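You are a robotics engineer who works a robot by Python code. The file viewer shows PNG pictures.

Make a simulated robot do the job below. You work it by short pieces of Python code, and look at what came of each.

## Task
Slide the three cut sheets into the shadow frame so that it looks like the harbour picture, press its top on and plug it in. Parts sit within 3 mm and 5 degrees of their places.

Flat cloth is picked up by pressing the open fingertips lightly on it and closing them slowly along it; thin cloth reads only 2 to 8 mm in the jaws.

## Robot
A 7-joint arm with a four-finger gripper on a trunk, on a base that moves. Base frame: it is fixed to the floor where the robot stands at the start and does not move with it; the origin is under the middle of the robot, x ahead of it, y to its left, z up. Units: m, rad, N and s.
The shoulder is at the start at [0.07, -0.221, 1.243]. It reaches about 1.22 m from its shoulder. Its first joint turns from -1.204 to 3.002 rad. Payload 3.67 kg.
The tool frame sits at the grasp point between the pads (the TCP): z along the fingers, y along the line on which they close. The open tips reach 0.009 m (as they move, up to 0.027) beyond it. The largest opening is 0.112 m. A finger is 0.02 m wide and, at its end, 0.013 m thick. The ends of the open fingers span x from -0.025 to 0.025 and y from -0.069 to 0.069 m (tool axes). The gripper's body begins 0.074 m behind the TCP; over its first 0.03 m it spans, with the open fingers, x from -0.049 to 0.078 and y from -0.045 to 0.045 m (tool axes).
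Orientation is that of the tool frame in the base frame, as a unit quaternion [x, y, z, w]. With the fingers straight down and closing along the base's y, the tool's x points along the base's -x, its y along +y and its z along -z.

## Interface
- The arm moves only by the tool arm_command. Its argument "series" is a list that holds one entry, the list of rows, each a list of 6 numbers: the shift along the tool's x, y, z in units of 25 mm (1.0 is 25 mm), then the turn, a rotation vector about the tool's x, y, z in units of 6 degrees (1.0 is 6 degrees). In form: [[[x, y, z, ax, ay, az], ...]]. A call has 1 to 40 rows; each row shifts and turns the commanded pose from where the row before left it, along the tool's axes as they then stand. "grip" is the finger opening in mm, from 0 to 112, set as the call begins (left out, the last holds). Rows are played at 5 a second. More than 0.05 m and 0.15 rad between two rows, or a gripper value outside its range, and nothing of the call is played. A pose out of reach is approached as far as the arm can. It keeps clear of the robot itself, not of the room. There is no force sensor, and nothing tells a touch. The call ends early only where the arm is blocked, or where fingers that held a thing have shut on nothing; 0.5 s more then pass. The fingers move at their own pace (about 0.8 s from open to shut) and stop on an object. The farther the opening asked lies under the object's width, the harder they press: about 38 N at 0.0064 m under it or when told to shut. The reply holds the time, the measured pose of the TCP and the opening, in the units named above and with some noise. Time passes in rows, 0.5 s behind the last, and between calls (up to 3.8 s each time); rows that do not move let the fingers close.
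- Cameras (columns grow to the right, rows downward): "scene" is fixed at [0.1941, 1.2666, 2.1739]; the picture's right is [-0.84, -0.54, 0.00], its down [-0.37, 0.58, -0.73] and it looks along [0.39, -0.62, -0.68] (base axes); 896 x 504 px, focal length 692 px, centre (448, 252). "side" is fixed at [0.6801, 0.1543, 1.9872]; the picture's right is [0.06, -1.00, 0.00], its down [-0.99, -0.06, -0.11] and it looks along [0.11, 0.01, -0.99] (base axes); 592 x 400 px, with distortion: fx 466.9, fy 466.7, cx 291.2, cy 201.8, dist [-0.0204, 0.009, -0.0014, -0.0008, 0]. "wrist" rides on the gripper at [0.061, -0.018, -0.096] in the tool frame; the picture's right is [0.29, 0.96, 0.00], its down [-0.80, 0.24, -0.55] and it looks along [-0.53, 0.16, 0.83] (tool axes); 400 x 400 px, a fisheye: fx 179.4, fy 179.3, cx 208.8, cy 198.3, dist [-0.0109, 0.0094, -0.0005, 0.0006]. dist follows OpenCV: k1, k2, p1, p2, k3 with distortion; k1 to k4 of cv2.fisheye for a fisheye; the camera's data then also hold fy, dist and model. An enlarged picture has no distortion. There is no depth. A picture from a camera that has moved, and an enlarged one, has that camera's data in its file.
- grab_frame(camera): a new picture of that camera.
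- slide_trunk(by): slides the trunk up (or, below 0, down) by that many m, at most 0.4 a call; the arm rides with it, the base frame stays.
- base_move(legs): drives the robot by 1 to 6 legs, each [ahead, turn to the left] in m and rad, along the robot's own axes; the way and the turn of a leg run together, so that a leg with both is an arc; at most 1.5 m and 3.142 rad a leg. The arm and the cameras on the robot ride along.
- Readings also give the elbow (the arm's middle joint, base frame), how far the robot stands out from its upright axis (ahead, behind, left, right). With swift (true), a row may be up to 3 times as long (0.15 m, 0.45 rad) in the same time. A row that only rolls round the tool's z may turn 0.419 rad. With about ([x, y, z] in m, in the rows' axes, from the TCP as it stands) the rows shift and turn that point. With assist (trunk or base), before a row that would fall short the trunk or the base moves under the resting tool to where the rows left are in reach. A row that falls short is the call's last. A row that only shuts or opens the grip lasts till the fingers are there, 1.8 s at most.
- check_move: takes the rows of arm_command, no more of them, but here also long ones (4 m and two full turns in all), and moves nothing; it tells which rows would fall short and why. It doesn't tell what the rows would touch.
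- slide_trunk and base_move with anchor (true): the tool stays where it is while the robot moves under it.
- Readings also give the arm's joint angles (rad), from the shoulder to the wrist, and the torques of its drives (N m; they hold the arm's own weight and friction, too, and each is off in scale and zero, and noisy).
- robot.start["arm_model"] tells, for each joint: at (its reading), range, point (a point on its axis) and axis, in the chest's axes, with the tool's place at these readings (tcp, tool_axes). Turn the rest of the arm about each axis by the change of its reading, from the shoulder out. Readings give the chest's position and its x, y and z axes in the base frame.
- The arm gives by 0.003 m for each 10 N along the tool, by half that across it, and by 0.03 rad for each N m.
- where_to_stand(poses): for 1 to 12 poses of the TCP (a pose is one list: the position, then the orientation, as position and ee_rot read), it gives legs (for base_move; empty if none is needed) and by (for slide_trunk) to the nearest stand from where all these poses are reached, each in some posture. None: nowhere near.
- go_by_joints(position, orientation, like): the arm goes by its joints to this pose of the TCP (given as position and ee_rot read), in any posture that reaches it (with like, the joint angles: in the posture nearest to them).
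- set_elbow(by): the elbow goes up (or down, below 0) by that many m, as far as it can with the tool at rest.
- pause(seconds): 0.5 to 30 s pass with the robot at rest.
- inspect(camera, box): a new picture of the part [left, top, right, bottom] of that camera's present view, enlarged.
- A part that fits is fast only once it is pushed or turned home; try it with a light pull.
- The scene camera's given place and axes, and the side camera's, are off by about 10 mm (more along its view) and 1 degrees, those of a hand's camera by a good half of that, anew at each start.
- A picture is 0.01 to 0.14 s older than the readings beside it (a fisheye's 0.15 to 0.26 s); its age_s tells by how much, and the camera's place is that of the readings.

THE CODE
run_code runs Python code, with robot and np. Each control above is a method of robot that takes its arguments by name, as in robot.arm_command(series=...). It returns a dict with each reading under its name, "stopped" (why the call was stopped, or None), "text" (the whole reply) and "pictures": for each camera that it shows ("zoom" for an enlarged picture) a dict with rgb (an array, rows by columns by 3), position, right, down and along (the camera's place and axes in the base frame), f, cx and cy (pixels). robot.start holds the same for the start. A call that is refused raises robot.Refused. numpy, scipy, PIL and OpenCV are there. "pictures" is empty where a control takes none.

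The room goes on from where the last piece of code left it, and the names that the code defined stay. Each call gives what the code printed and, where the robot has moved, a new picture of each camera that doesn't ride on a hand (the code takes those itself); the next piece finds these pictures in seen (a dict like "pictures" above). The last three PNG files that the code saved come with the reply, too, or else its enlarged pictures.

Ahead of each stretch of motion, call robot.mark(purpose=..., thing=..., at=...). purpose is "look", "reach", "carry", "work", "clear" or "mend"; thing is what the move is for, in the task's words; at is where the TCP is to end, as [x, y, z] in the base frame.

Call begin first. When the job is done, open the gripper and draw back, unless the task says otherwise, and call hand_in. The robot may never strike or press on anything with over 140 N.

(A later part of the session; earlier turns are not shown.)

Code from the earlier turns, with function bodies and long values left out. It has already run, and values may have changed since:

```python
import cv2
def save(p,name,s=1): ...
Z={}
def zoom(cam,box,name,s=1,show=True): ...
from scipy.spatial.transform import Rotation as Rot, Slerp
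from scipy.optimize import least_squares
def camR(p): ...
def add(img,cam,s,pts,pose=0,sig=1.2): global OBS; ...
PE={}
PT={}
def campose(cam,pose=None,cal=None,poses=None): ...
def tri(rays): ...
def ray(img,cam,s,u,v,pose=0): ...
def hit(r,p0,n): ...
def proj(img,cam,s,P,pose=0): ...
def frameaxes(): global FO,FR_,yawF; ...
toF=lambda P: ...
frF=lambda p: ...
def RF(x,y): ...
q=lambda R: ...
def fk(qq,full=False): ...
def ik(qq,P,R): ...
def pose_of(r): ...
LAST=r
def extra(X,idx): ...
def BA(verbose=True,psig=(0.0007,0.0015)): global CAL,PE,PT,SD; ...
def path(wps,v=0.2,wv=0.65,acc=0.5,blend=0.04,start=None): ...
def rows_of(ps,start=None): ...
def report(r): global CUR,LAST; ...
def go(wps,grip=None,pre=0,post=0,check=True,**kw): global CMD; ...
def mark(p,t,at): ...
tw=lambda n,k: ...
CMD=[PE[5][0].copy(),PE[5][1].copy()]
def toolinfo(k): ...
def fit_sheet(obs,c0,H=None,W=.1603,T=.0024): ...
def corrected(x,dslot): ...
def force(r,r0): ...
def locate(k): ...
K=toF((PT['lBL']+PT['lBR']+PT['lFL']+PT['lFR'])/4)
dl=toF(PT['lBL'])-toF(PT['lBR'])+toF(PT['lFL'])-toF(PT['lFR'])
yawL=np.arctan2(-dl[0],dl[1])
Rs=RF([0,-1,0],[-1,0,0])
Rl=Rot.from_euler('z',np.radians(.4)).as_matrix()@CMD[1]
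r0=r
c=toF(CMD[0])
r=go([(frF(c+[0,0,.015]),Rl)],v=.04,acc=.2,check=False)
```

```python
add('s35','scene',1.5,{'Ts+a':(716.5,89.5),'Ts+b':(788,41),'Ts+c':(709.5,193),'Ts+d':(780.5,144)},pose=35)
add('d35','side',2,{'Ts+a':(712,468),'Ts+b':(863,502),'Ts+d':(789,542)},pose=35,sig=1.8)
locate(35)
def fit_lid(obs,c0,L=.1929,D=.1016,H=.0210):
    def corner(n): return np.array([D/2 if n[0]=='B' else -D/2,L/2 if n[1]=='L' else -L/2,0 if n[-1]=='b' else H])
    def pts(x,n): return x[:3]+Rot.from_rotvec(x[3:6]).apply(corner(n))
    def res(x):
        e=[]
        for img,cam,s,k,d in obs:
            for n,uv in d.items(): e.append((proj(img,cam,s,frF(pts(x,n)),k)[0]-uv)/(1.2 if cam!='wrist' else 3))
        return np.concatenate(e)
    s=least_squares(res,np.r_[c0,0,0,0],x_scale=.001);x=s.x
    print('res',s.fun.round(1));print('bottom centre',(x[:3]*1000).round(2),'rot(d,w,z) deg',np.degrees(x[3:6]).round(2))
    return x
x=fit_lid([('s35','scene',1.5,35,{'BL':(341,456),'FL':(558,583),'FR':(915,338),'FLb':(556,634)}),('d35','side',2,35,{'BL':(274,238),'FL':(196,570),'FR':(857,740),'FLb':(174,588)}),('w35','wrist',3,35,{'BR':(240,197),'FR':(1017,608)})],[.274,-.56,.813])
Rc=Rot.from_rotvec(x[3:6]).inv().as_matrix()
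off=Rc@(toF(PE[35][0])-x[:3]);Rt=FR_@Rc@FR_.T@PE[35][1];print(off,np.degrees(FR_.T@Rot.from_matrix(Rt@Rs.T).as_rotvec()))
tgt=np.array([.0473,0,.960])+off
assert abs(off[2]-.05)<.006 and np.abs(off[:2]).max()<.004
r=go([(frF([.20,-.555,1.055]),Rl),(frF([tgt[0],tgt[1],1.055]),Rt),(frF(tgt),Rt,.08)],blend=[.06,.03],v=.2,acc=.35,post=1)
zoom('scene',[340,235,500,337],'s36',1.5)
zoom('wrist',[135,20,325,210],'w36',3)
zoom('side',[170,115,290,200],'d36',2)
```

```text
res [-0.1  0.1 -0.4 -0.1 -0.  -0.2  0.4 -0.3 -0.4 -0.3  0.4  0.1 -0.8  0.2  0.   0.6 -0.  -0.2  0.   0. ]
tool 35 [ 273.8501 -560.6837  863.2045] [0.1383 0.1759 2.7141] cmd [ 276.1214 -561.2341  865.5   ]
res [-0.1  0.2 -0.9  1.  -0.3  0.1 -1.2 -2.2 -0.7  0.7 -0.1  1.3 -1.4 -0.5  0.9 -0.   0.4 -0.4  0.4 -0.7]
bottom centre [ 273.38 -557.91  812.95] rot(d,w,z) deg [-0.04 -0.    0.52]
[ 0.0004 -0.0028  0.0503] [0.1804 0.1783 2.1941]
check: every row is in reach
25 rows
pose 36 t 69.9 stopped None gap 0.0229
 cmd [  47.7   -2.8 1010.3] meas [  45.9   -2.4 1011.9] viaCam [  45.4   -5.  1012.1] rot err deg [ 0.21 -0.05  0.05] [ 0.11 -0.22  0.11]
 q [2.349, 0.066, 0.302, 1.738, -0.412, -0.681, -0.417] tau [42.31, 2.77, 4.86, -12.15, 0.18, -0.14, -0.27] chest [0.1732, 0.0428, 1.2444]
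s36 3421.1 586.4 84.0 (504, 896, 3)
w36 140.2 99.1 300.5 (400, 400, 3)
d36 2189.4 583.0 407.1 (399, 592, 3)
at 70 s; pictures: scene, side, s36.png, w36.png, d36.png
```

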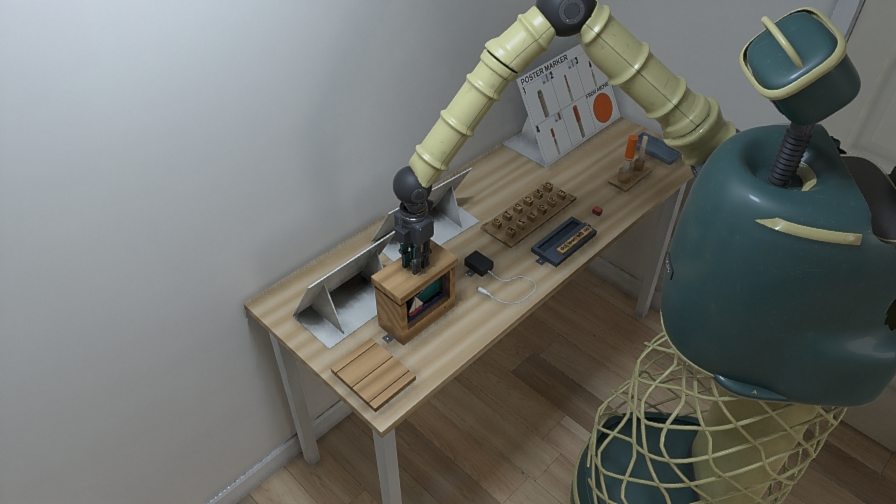

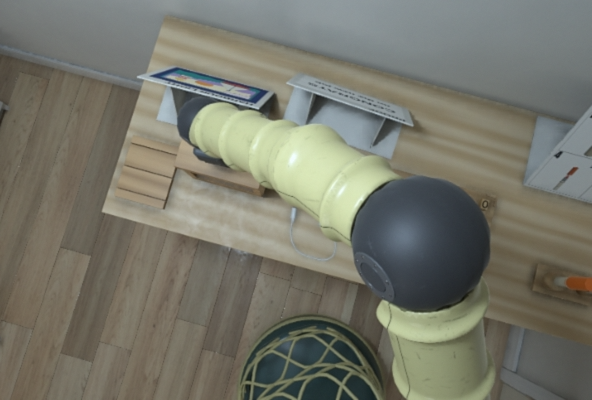

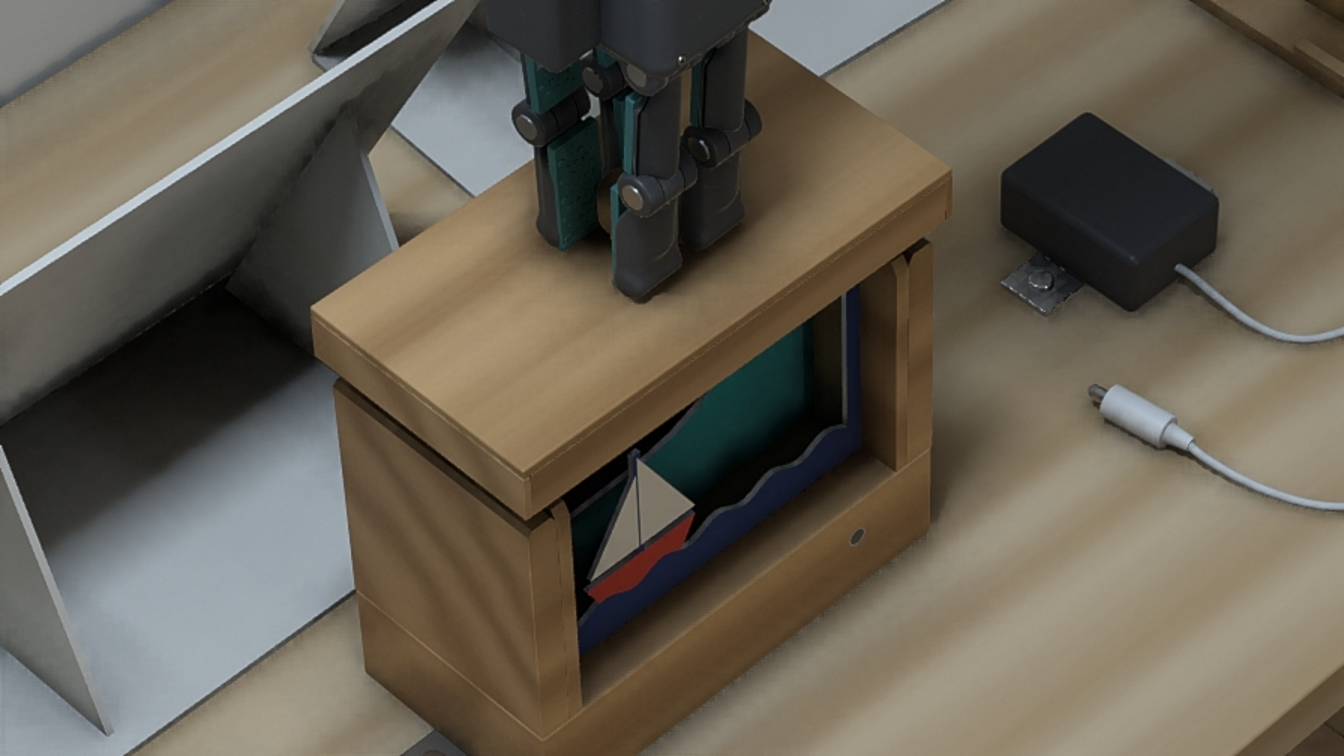

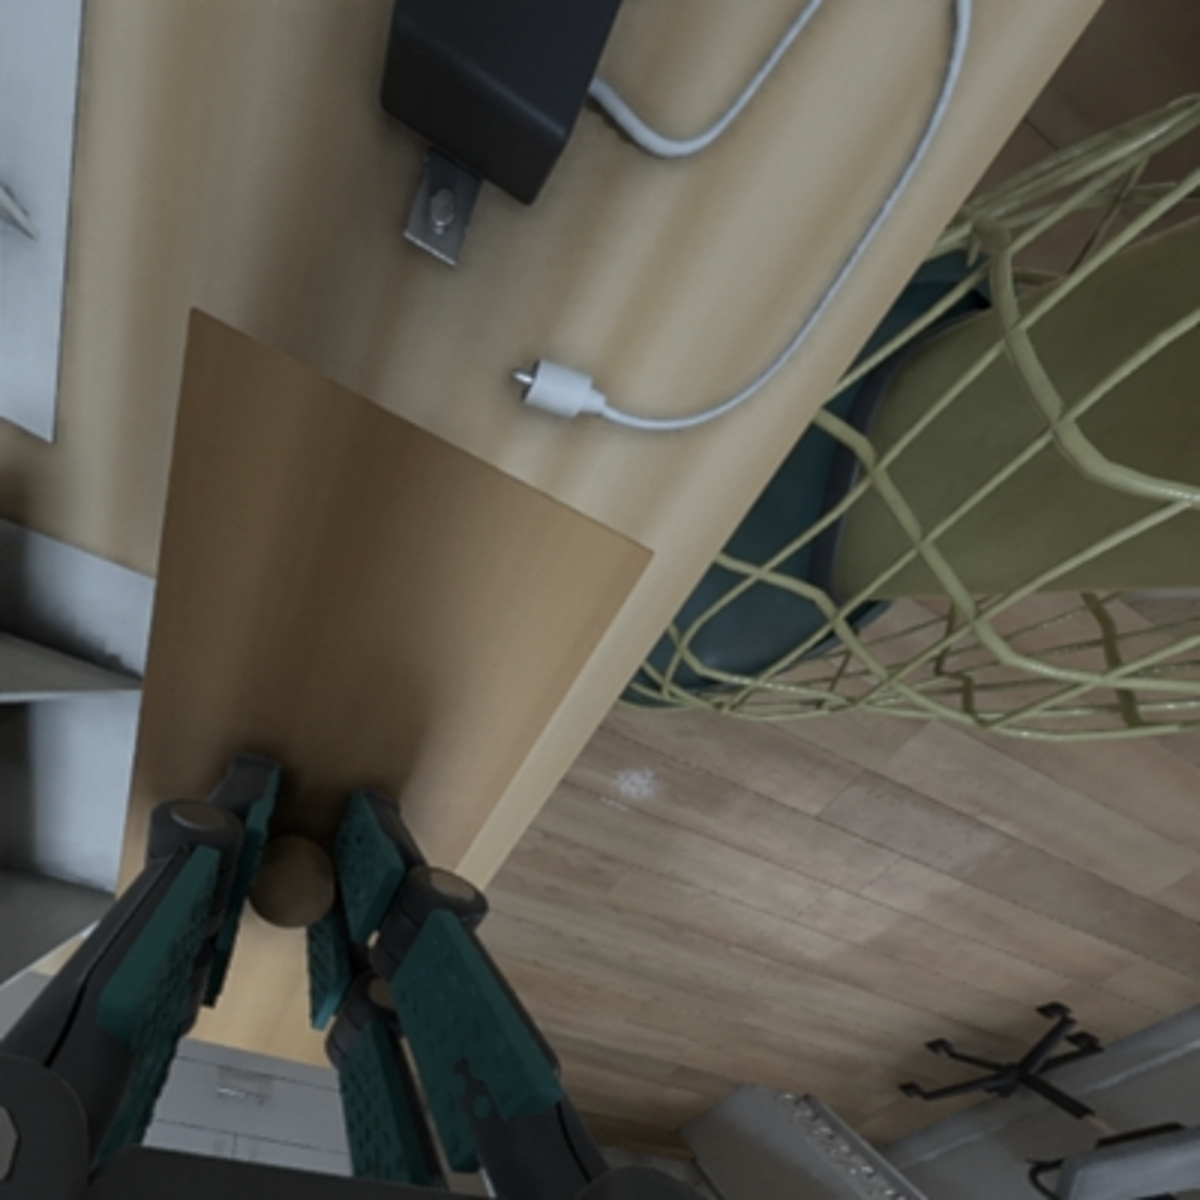

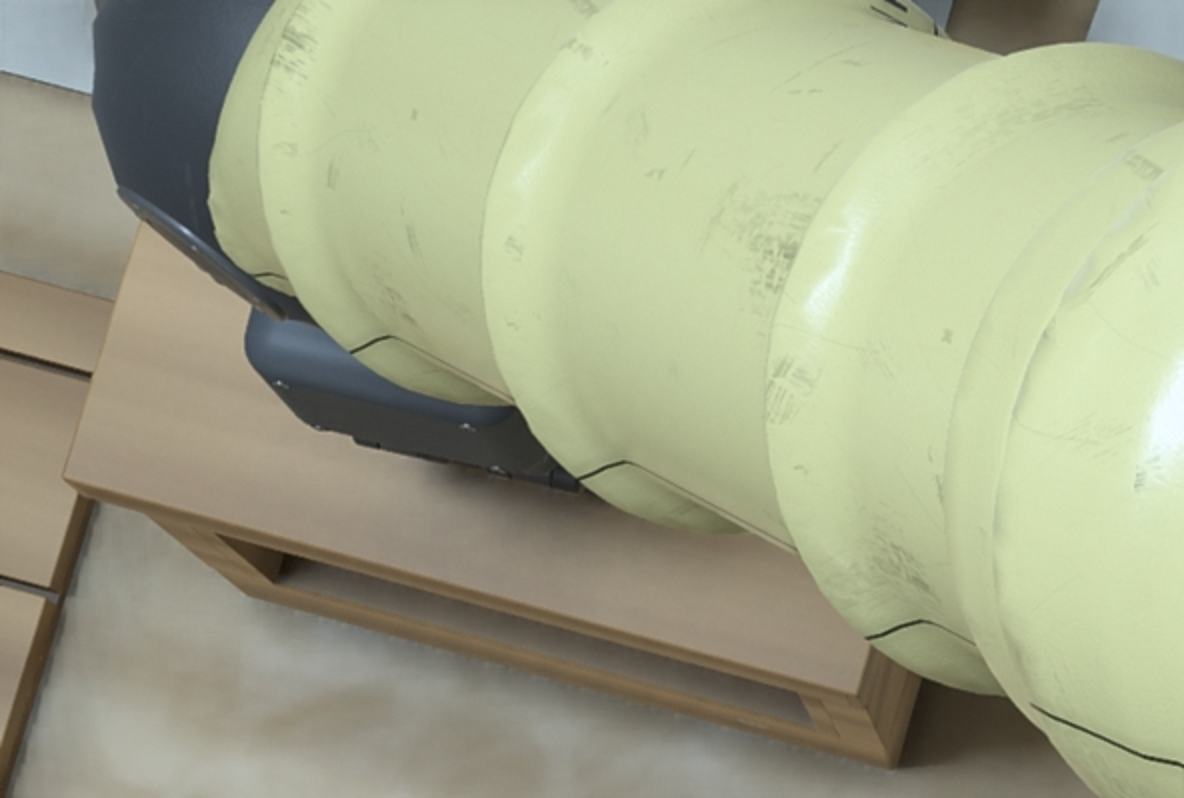

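```python
x=fit_lid([('s36','scene',1.5,36,{'BL':(311,308),'FL':(524,472),'FR':(952,169),'FLb':(528,521),'FRb':(951,215),'BLb':(316,357)}),('d36','side',2,36,{'FL':(62,478),'FR':(857,697)})],[.047,0,.96])
print((toF(PT['wLF'])+toF(PT['wRF'])+toF(PT['wLB'])+toF(PT['wRB']))/4)
```

```text
res [ 0.5  1.9 -0.4  1.2  0.1  0.6 -1.1 -2.1  0.4 -0.2  0.3 -1.4 -0.2  0.6  0.2 -0.5]
bottom centre [ 45.65   0.46 959.98] rot(d,w,z) deg [ 0.37  0.33 -0.17]
[ 0.0473 -0.      0.9449]
at 70 s; pictures: none, as the robot has not moved
```

```python
x[3:6]=np.radians([.28,.1,-.13])
at=corrected(x,.0473);r0=LAST
r=go([at(.9485)],v=.025,acc=.15,check=False);print(force(r,r0))
zoom('scene',[340,235,500,337],'s37',1.5)
zoom('side',[170,135,275,205],'d37',2)
```

```text
4 rows
pose 37 t 70.9 stopped None gap 0.0229
 cmd [ 49.3  -3.  998.8] meas [ 47.5  -2.9 997.6] viaCam [ 46.   -5.6 998.4] rot err deg [-0.04 -0.26 -0.08] [ 0.04 -0.29 -0.02]
 q [2.332, 0.056, 0.295, 1.733, -0.415, -0.668, -0.414] tau [42.78, 2.73, 4.65, -12.3, 0.16, -0.1, -0.32] chest [0.1732, 0.043, 1.2444]
[ 0.1809 -0.2071  0.5974]
s37 3421.1 586.4 84.0 (504, 896, 3)
d37 2630.3 683.1 378.5 (399, 592, 3)
at 71 s; pictures: scene, side, s37.png, d37.png
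```

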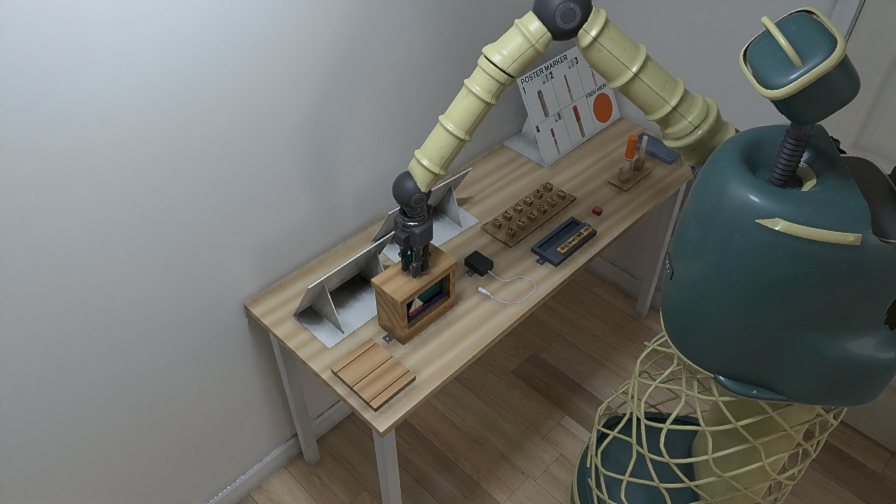

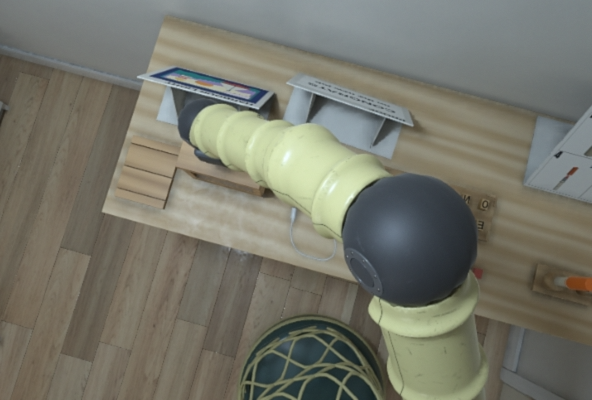

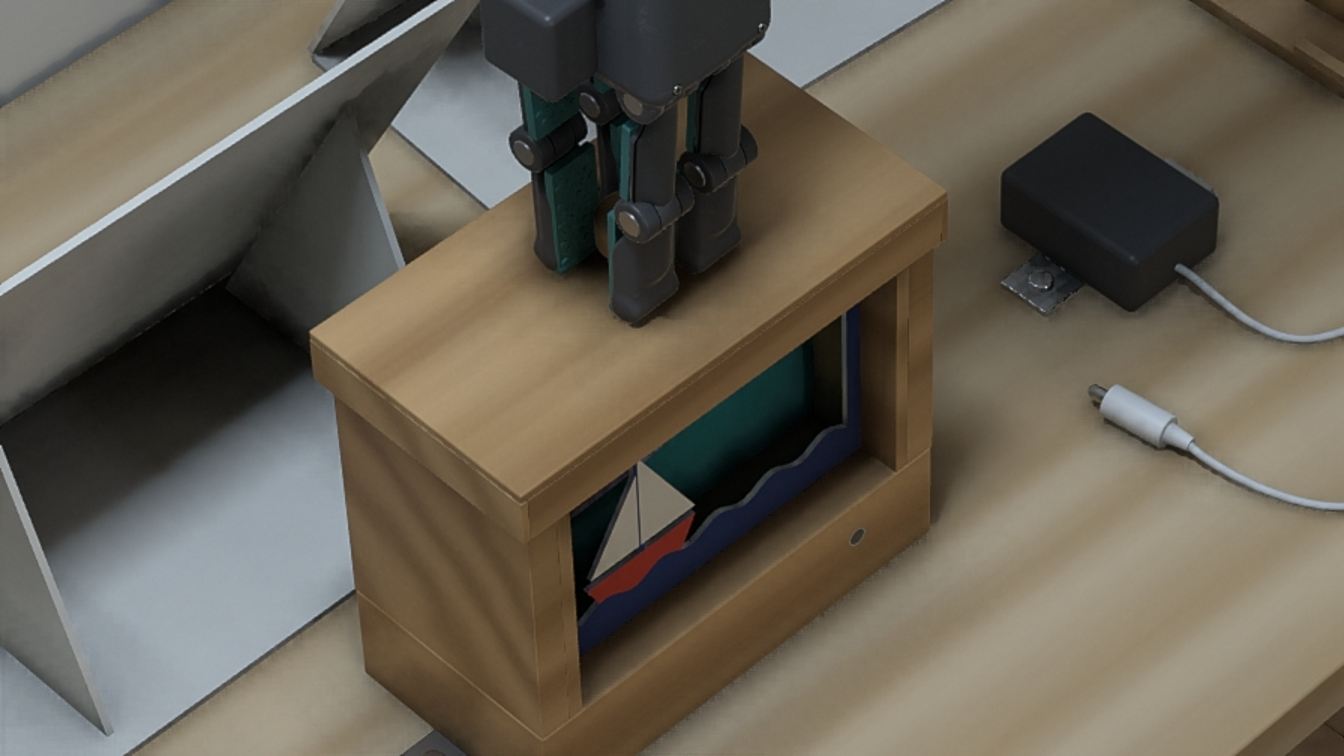

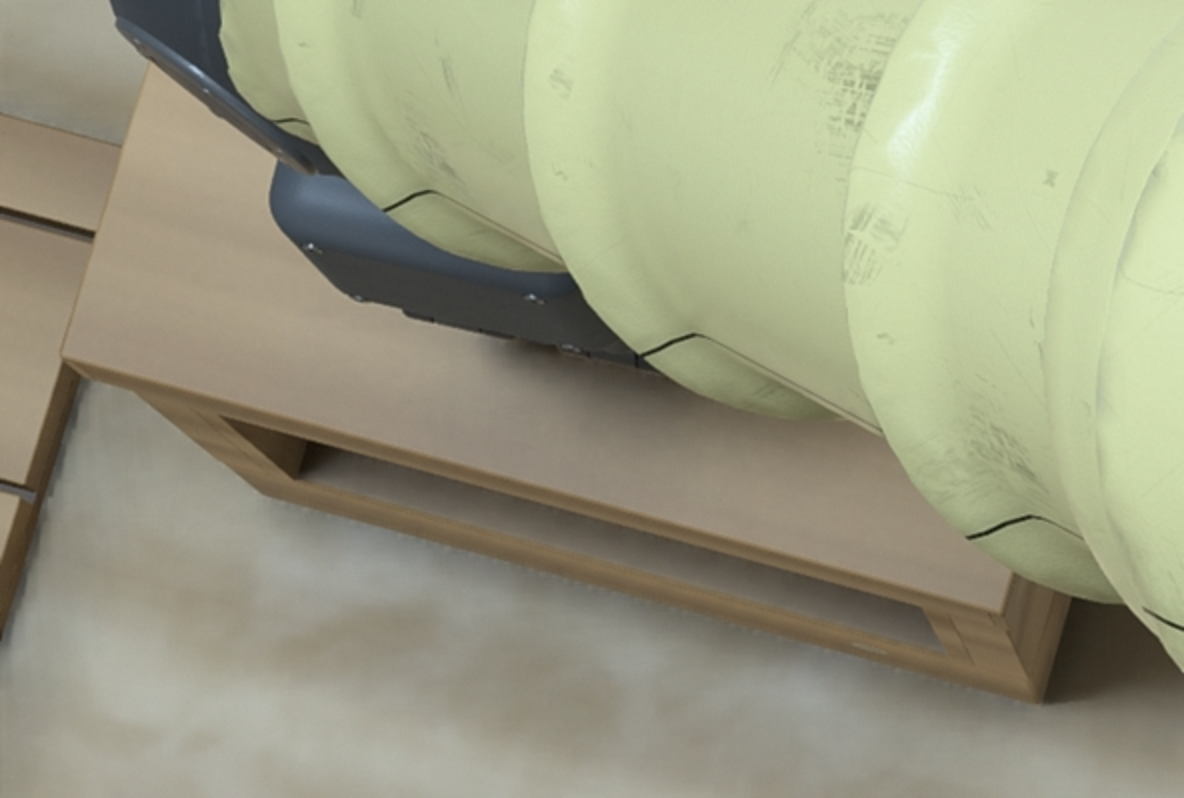

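```python
x=fit_lid([('s37','scene',1.5,37,{'BL':(309,332),'FL':(522,498),'FR':(948,192),'FLb':(526,545),'FRb':(947,238),'BLb':(314,379)}),('d37','side',2,37,{'FL':(60,356),'FR':(1002,614)})],[.047,0,.95])
assert abs(x[0]-.0473)<.002 and abs(x[1])<.002
x[3:6]*=0.5
at=corrected(x,.0473)
mark('work','top of the frame',at(.9405)[0])
r=go([at(.9395)],v=.012,acc=.1,check=False);print(force(r,r0))
zoom('scene',[340,235,500,337],'s38',1.5)
zoom('side',[170,135,275,205],'d38',2)
```

```text
res [ 1.   1.5 -0.8  0.7 -0.6  0.8 -1.7 -1.8 -0.4 -0.8  0.8 -0.9 -0.2  0.8  0.4  0.2]
bottom centre [ 47.99   0.31 947.48] rot(d,w,z) deg [ 0.   -0.23 -0.18]
4 rows
pose 38 t 71.8 stopped None gap 0.0229
 cmd [ 48.7  -3.3 990.8] meas [ 46.   -1.9 993.6] viaCam [ 45.6  -4.9 994.1] rot err deg [ 0.29 -0.34 -0.33] [ 0.16 -0.56 -0.16]
 q [2.323, 0.054, 0.291, 1.733, -0.415, -0.66, -0.412] tau [38.47, 3.0, 3.04, -10.57, 0.0, -0.4, -0.34] chest [0.1706, 0.0415, 1.244]
[ 1.2284 -1.2928 -5.5258]
s38 3421.1 586.4 84.0 (504, 896, 3)
d38 2630.3 683.1 378.5 (399, 592, 3)
at 72 s; pictures: scene, side, s38.png, d38.png
```

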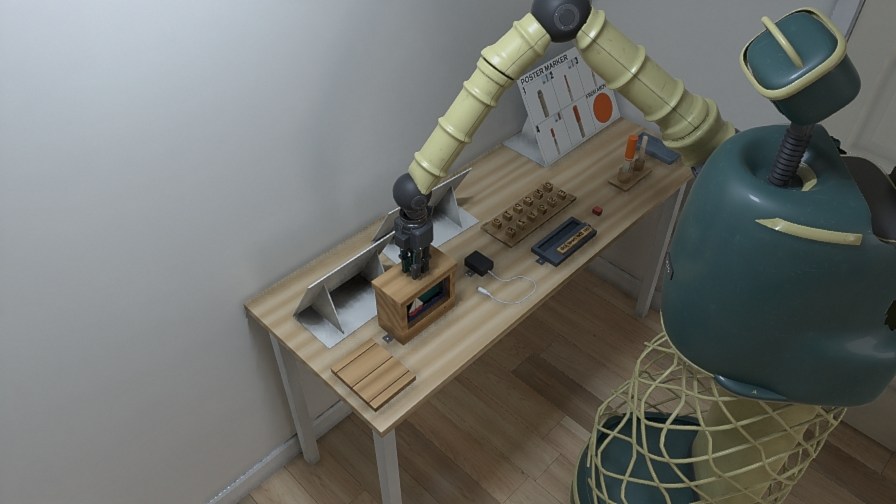

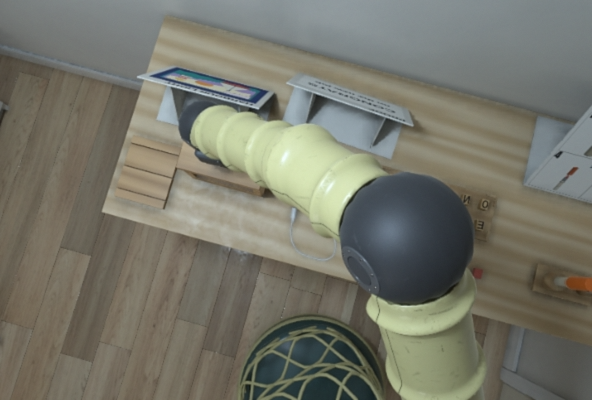

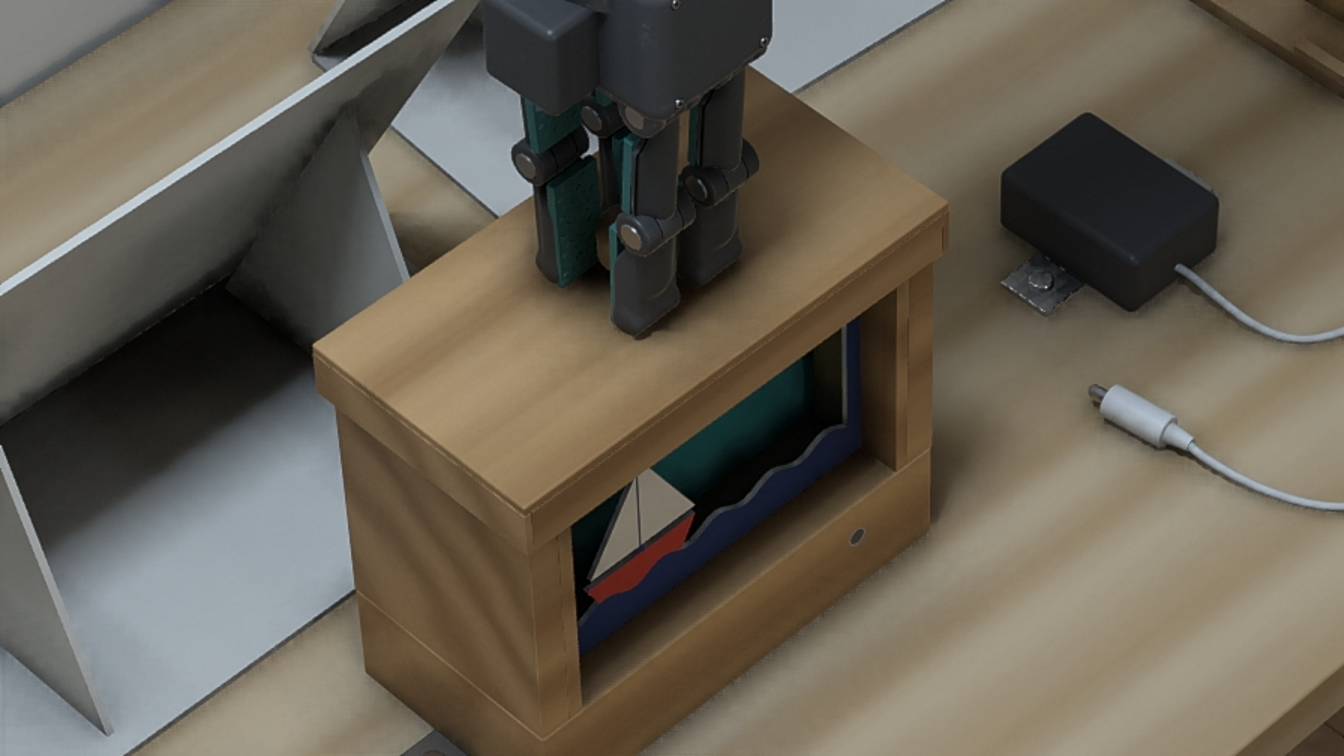

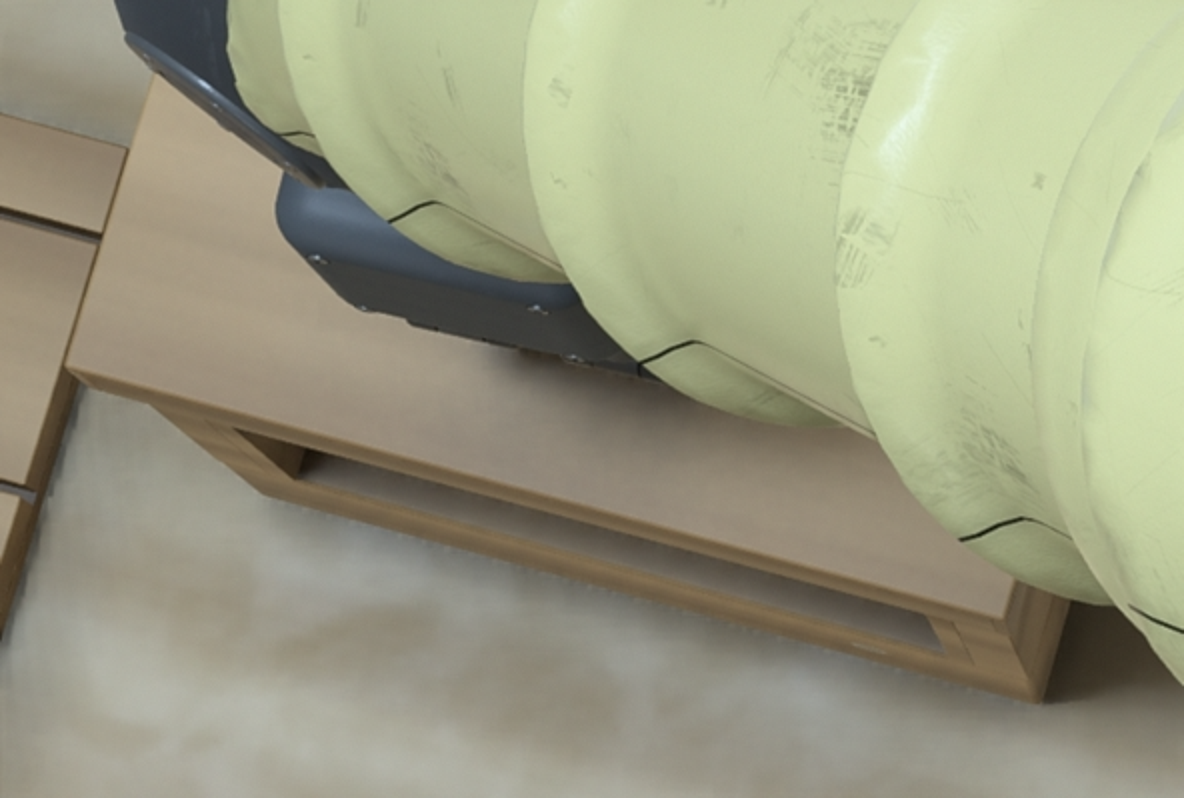

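```python
C38={'BL':(312,346),'FL':(527,511),'FR':(949,202),'FLb':(531,558),'FRb':(948,248),'BLb':(317,393)};D38={'FL':(65,368),'FR':(1004,619)}
x=fit_lid([('s38','scene',1.5,38,C38),('d38','side',2,38,D38)],[.047,0,.95])
def track(a,b,s,uv,h=14,m=14):
    A=cv2.cvtColor(Z[a]['rgb'],cv2.COLOR_RGB2LAB).astype(np.float32);B=cv2.cvtColor(Z[b]['rgb'],cv2.COLOR_RGB2LAB).astype(np.float32)
    u,v=int(uv[0]/s),int(uv[1]/s)
    T=cv2.resize(A[v-h:v+h,u-h:u+h],None,fx=4,fy=4,interpolation=cv2.INTER_CUBIC);W=cv2.resize(B[v-h-m:v+h+m,u-h-m:u+h+m],None,fx=4,fy=4,interpolation=cv2.INTER_CUBIC)
    R=cv2.matchTemplate(W,T,cv2.TM_CCOEFF_NORMED);_,mx,_,l=cv2.minMaxLoc(R)
    return (np.array(l)/4-m)*s
def lidshift(name):
    zoom('scene',[340,235,500,337],name,1.5)
    print('shift',{n:track('s38',name,1.5,C38[n]) for n in ['BL','FL','FR']})
r=go([at(.932)],v=.012,acc=.1,check=False);print(force(r,r0));lidshift('s39')
```

```text
res [ 1.2  1.6 -1.3  0.7 -0.7  0.9 -2.  -2.  -0.4 -0.9  1.1 -1.  -0.2  1.2  0.5  0.2]
bottom centre [ 47.08   0.4  942.52] rot(d,w,z) deg [-0.11 -0.17  0.18]
4 rows
pose 39 t 72.8 stopped None gap 0.0229
 cmd [ 48.7  -3.3 983.3] meas [ 46.6  -2.5 992.5] viaCam [ 46.2  -4.9 992.4] rot err deg [ 0.27 -0.18 -0.33] [ 0.21 -0.24 -0.2 ]
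 q [2.318, 0.056, 0.293, 1.728, -0.415, -0.66, -0.414] tau [27.74, 0.14, 2.3, -5.65, 0.33, 0.01, -0.3] chest [0.1709, 0.0421, 1.244]
[ -0.6362   0.4122 -21.1102]
s39 3421.1 586.4 84.0 (504, 896, 3)
shift {'BL': array([0.75, 2.25]), 'FL': array([0.75, 2.25]), 'FR': array([0.   , 2.625])}
at 73 s; pictures: scene, side, s39.png
```

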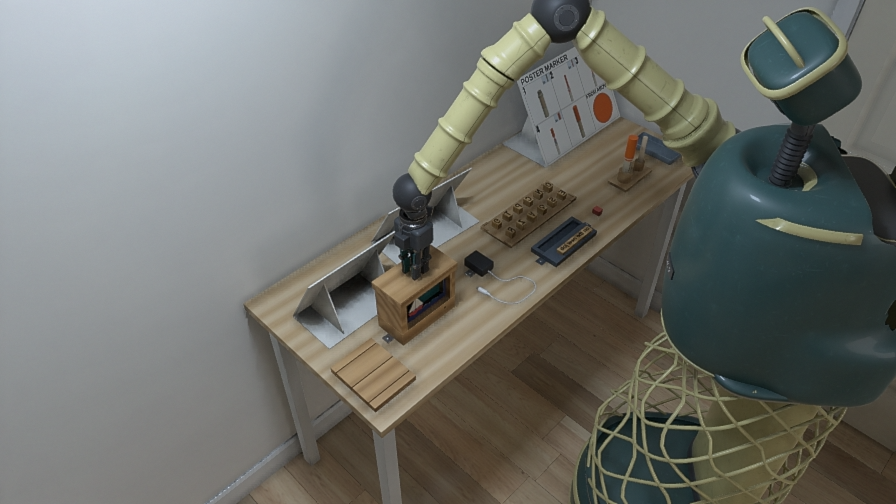

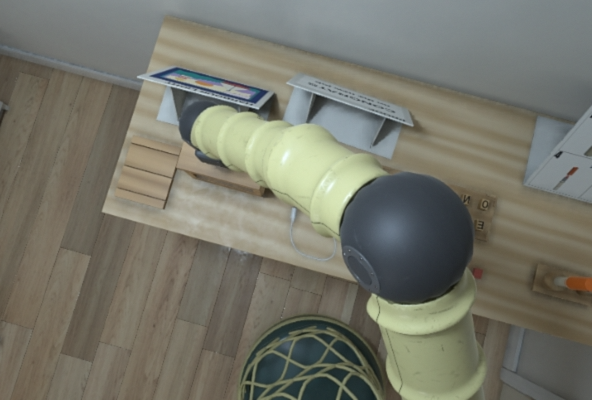

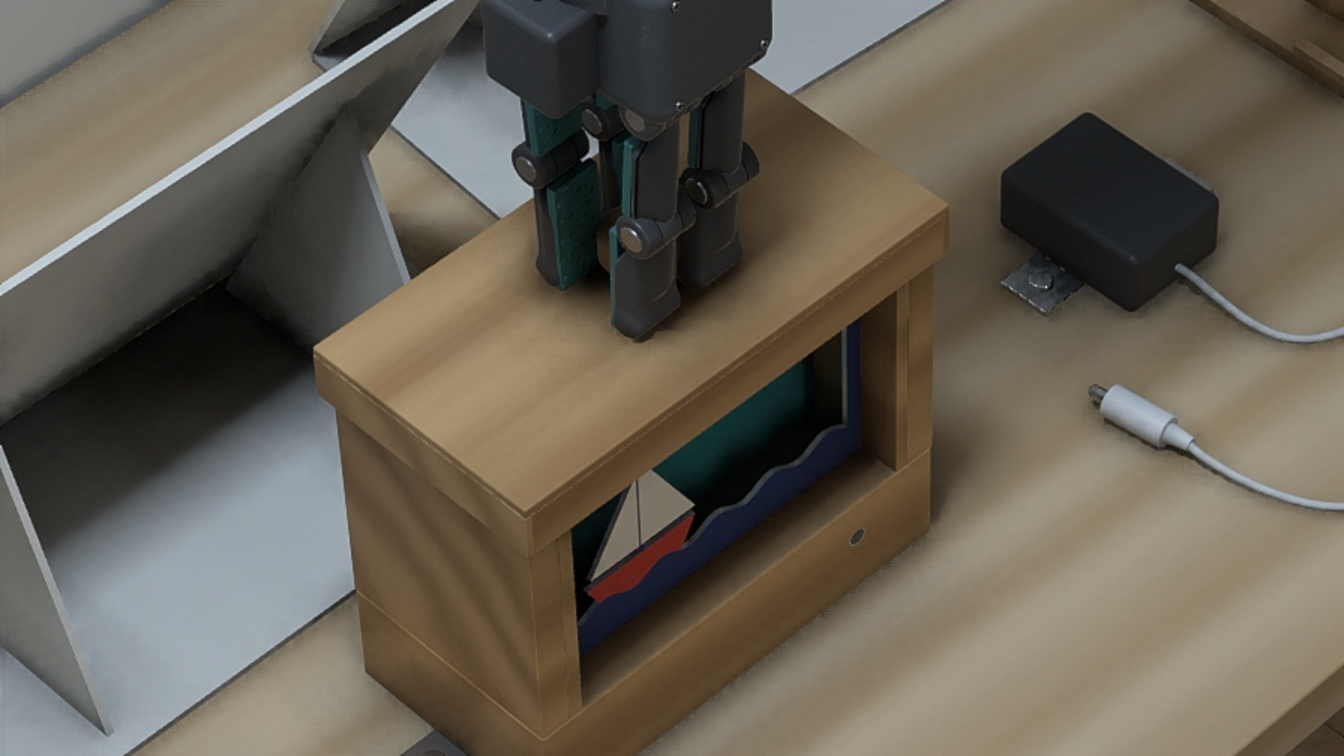

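```python
r=go([at(.927)],v=.012,acc=.1,check=False);print(force(r,r0));lidshift('s40')
sh=track('s38','s40',1.5,C38['FL'])
if sh[1]<3.2:
    r=go([at(.9435)],v=.025,acc=.1,check=False,post=1);print(force(r,r0));lidshift('s41')
```

```text
3 rows
pose 40 t 73.6 stopped None gap 0.0229
 cmd [ 48.7  -3.3 978.3] meas [ 46.7  -2.4 992.5] viaCam [ 46.3  -4.8 992.4] rot err deg [ 0.27 -0.18 -0.33] [ 0.18 -0.21 -0.19]
 q [2.316, 0.056, 0.293, 1.726, -0.415, -0.661, -0.415] tau [21.8, 0.66, -0.57, -3.71, -0.02, 0.1, -0.35] chest [0.1704, 0.042, 1.244]
[  2.1395  -0.6833 -30.0984]
s40 3421.1 586.4 84.0 (504, 896, 3)
shift {'BL': array([0.75, 2.25]), 'FL': array([0.75, 2.25]), 'FR': array([0.375, 2.25 ])}
6 rows
pose 41 t 74.9 stopped None gap 0.0229
 cmd [ 48.7  -3.3 994.8] meas [ 46.7  -2.4 992.5] viaCam [ 46.3  -4.8 992.4] rot err deg [ 0.1  -0.2  -0.17] [ 0.1  -0.16 -0.2 ]
 q [2.323, 0.054, 0.293, 1.733, -0.414, -0.66, -0.414] tau [45.73, 3.82, 2.77, -14.0, -0.21, -0.7, -0.28] chest [0.173, 0.0421, 1.2433]
[ 2.8326 -2.308   4.601 ]
s41 3421.1 586.4 84.0 (504, 896, 3)
shift {'BL': array([0.75, 2.25]), 'FL': array([0.75, 2.25]), 'FR': array([0.   , 2.625])}
at 75 s; pictures: scene, side, s40.png, s41.png
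```

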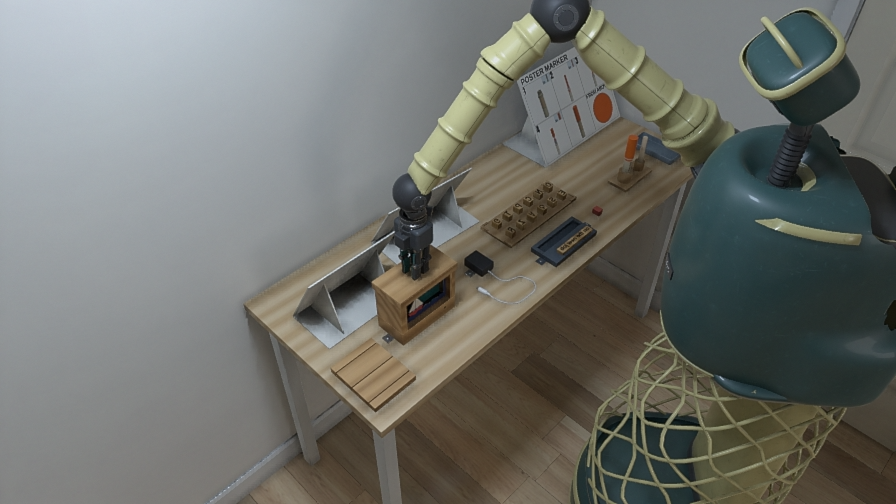

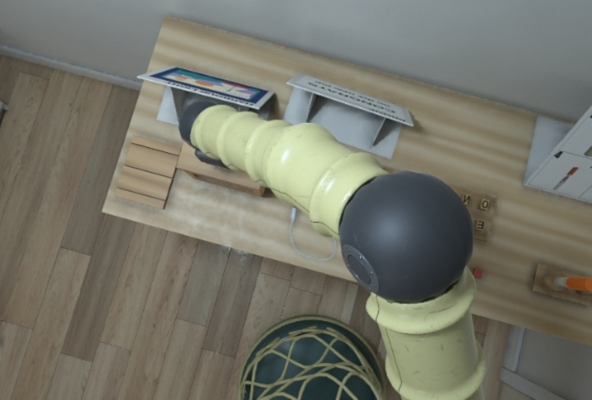

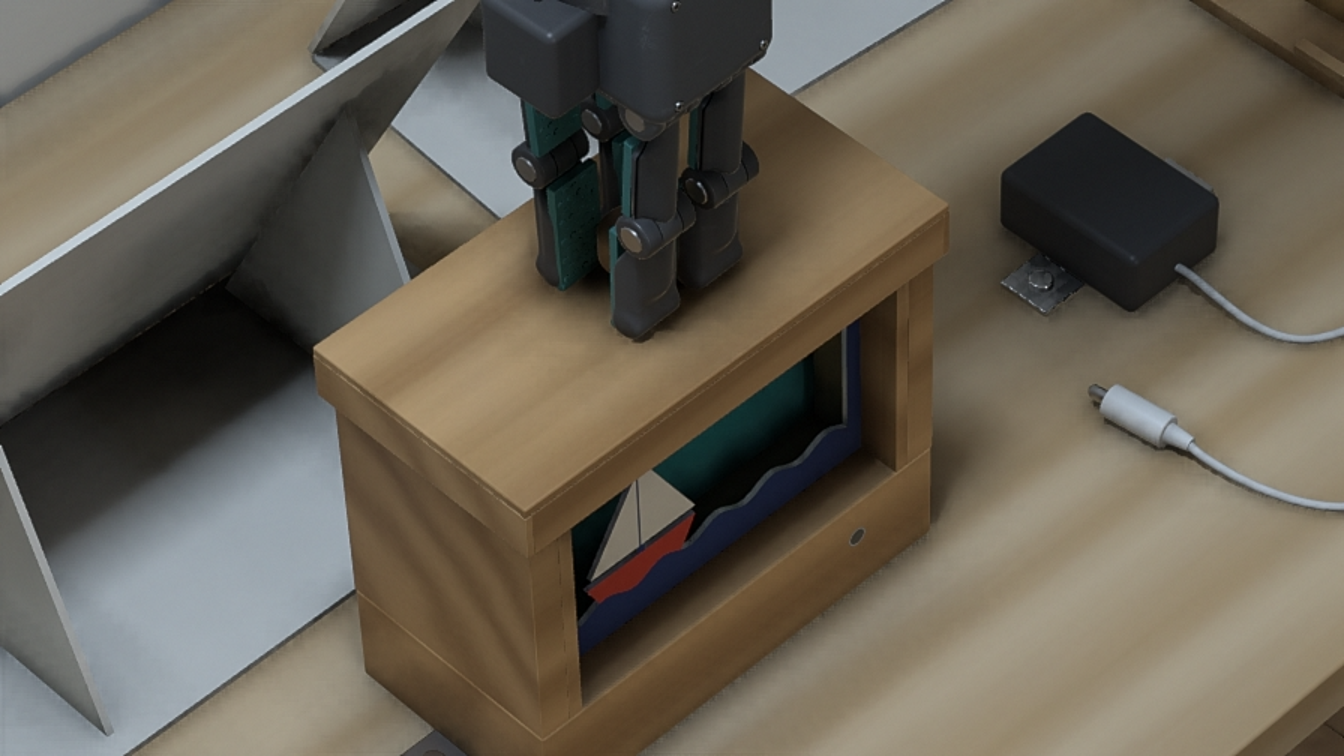

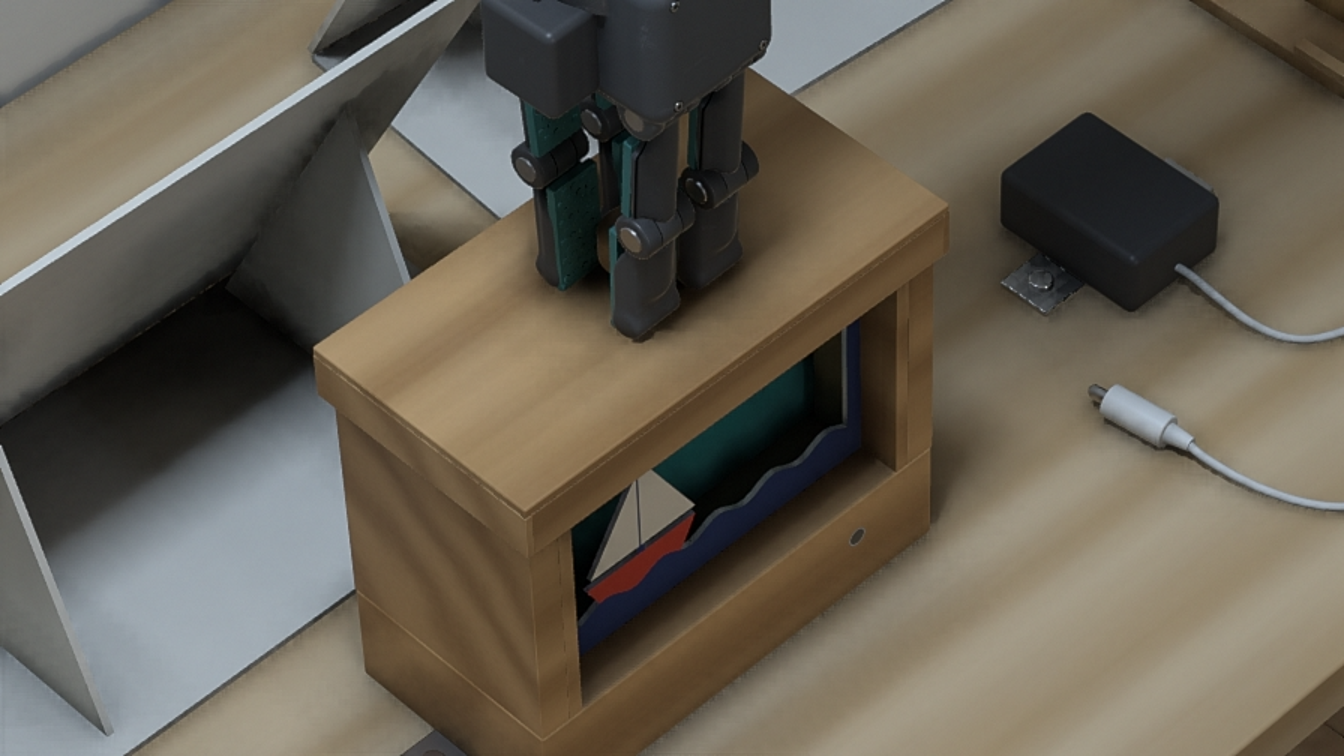

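```python
ZT=PT['bFL'][2];print(ZT)
zc=ZT+.0065
pp={n:toF(hit(ray('plug_side','side',2,*uv),[0,0,zc],[0,0,1]))*1000 for n,uv in {'fl':(356,317),'fr':(398,322),'rl':(345,400),'rr':(388,406),'tip':(384,290),'pl':(372,305),'pr':(393,308),'el':(351,436),'er':(370,439)}.items()}
for n in pp: print(n,pp[n].round(1))
zoom('scene',[455,275,515,309],'plug_s',1.5)
zoom('scene',[425,295,470,320],'sock_s',1.5)
zoom('wrist',[225,25,305,85],'plug_w',2.5)
```

```text
0.7993646355812123
fl [  -7.6 -173.5  805.9]
fr [  -5.7 -186.2  805.9]
rl [ -32.9 -176.9  805.9]
rr [ -31.2 -189.9  805.9]
tip [   2.6 -179.5  805.9]
pl [  -2.8 -177.2  805.9]
pr [  -2.  -183.6  805.9]
el [ -42.9 -181.5  805.9]
er [ -42.3 -187.3  805.9]
plug_s 10263.3 -100.5 -340.9 (504, 896, 3)
sock_s 11077.8 456.0 -636.0 (504, 896, 3)
plug_w 400.6 -14.1 695.1 (400, 400, 3)
at 75 s; pictures: plug_s.png, sock_s.png, plug_w.png
```

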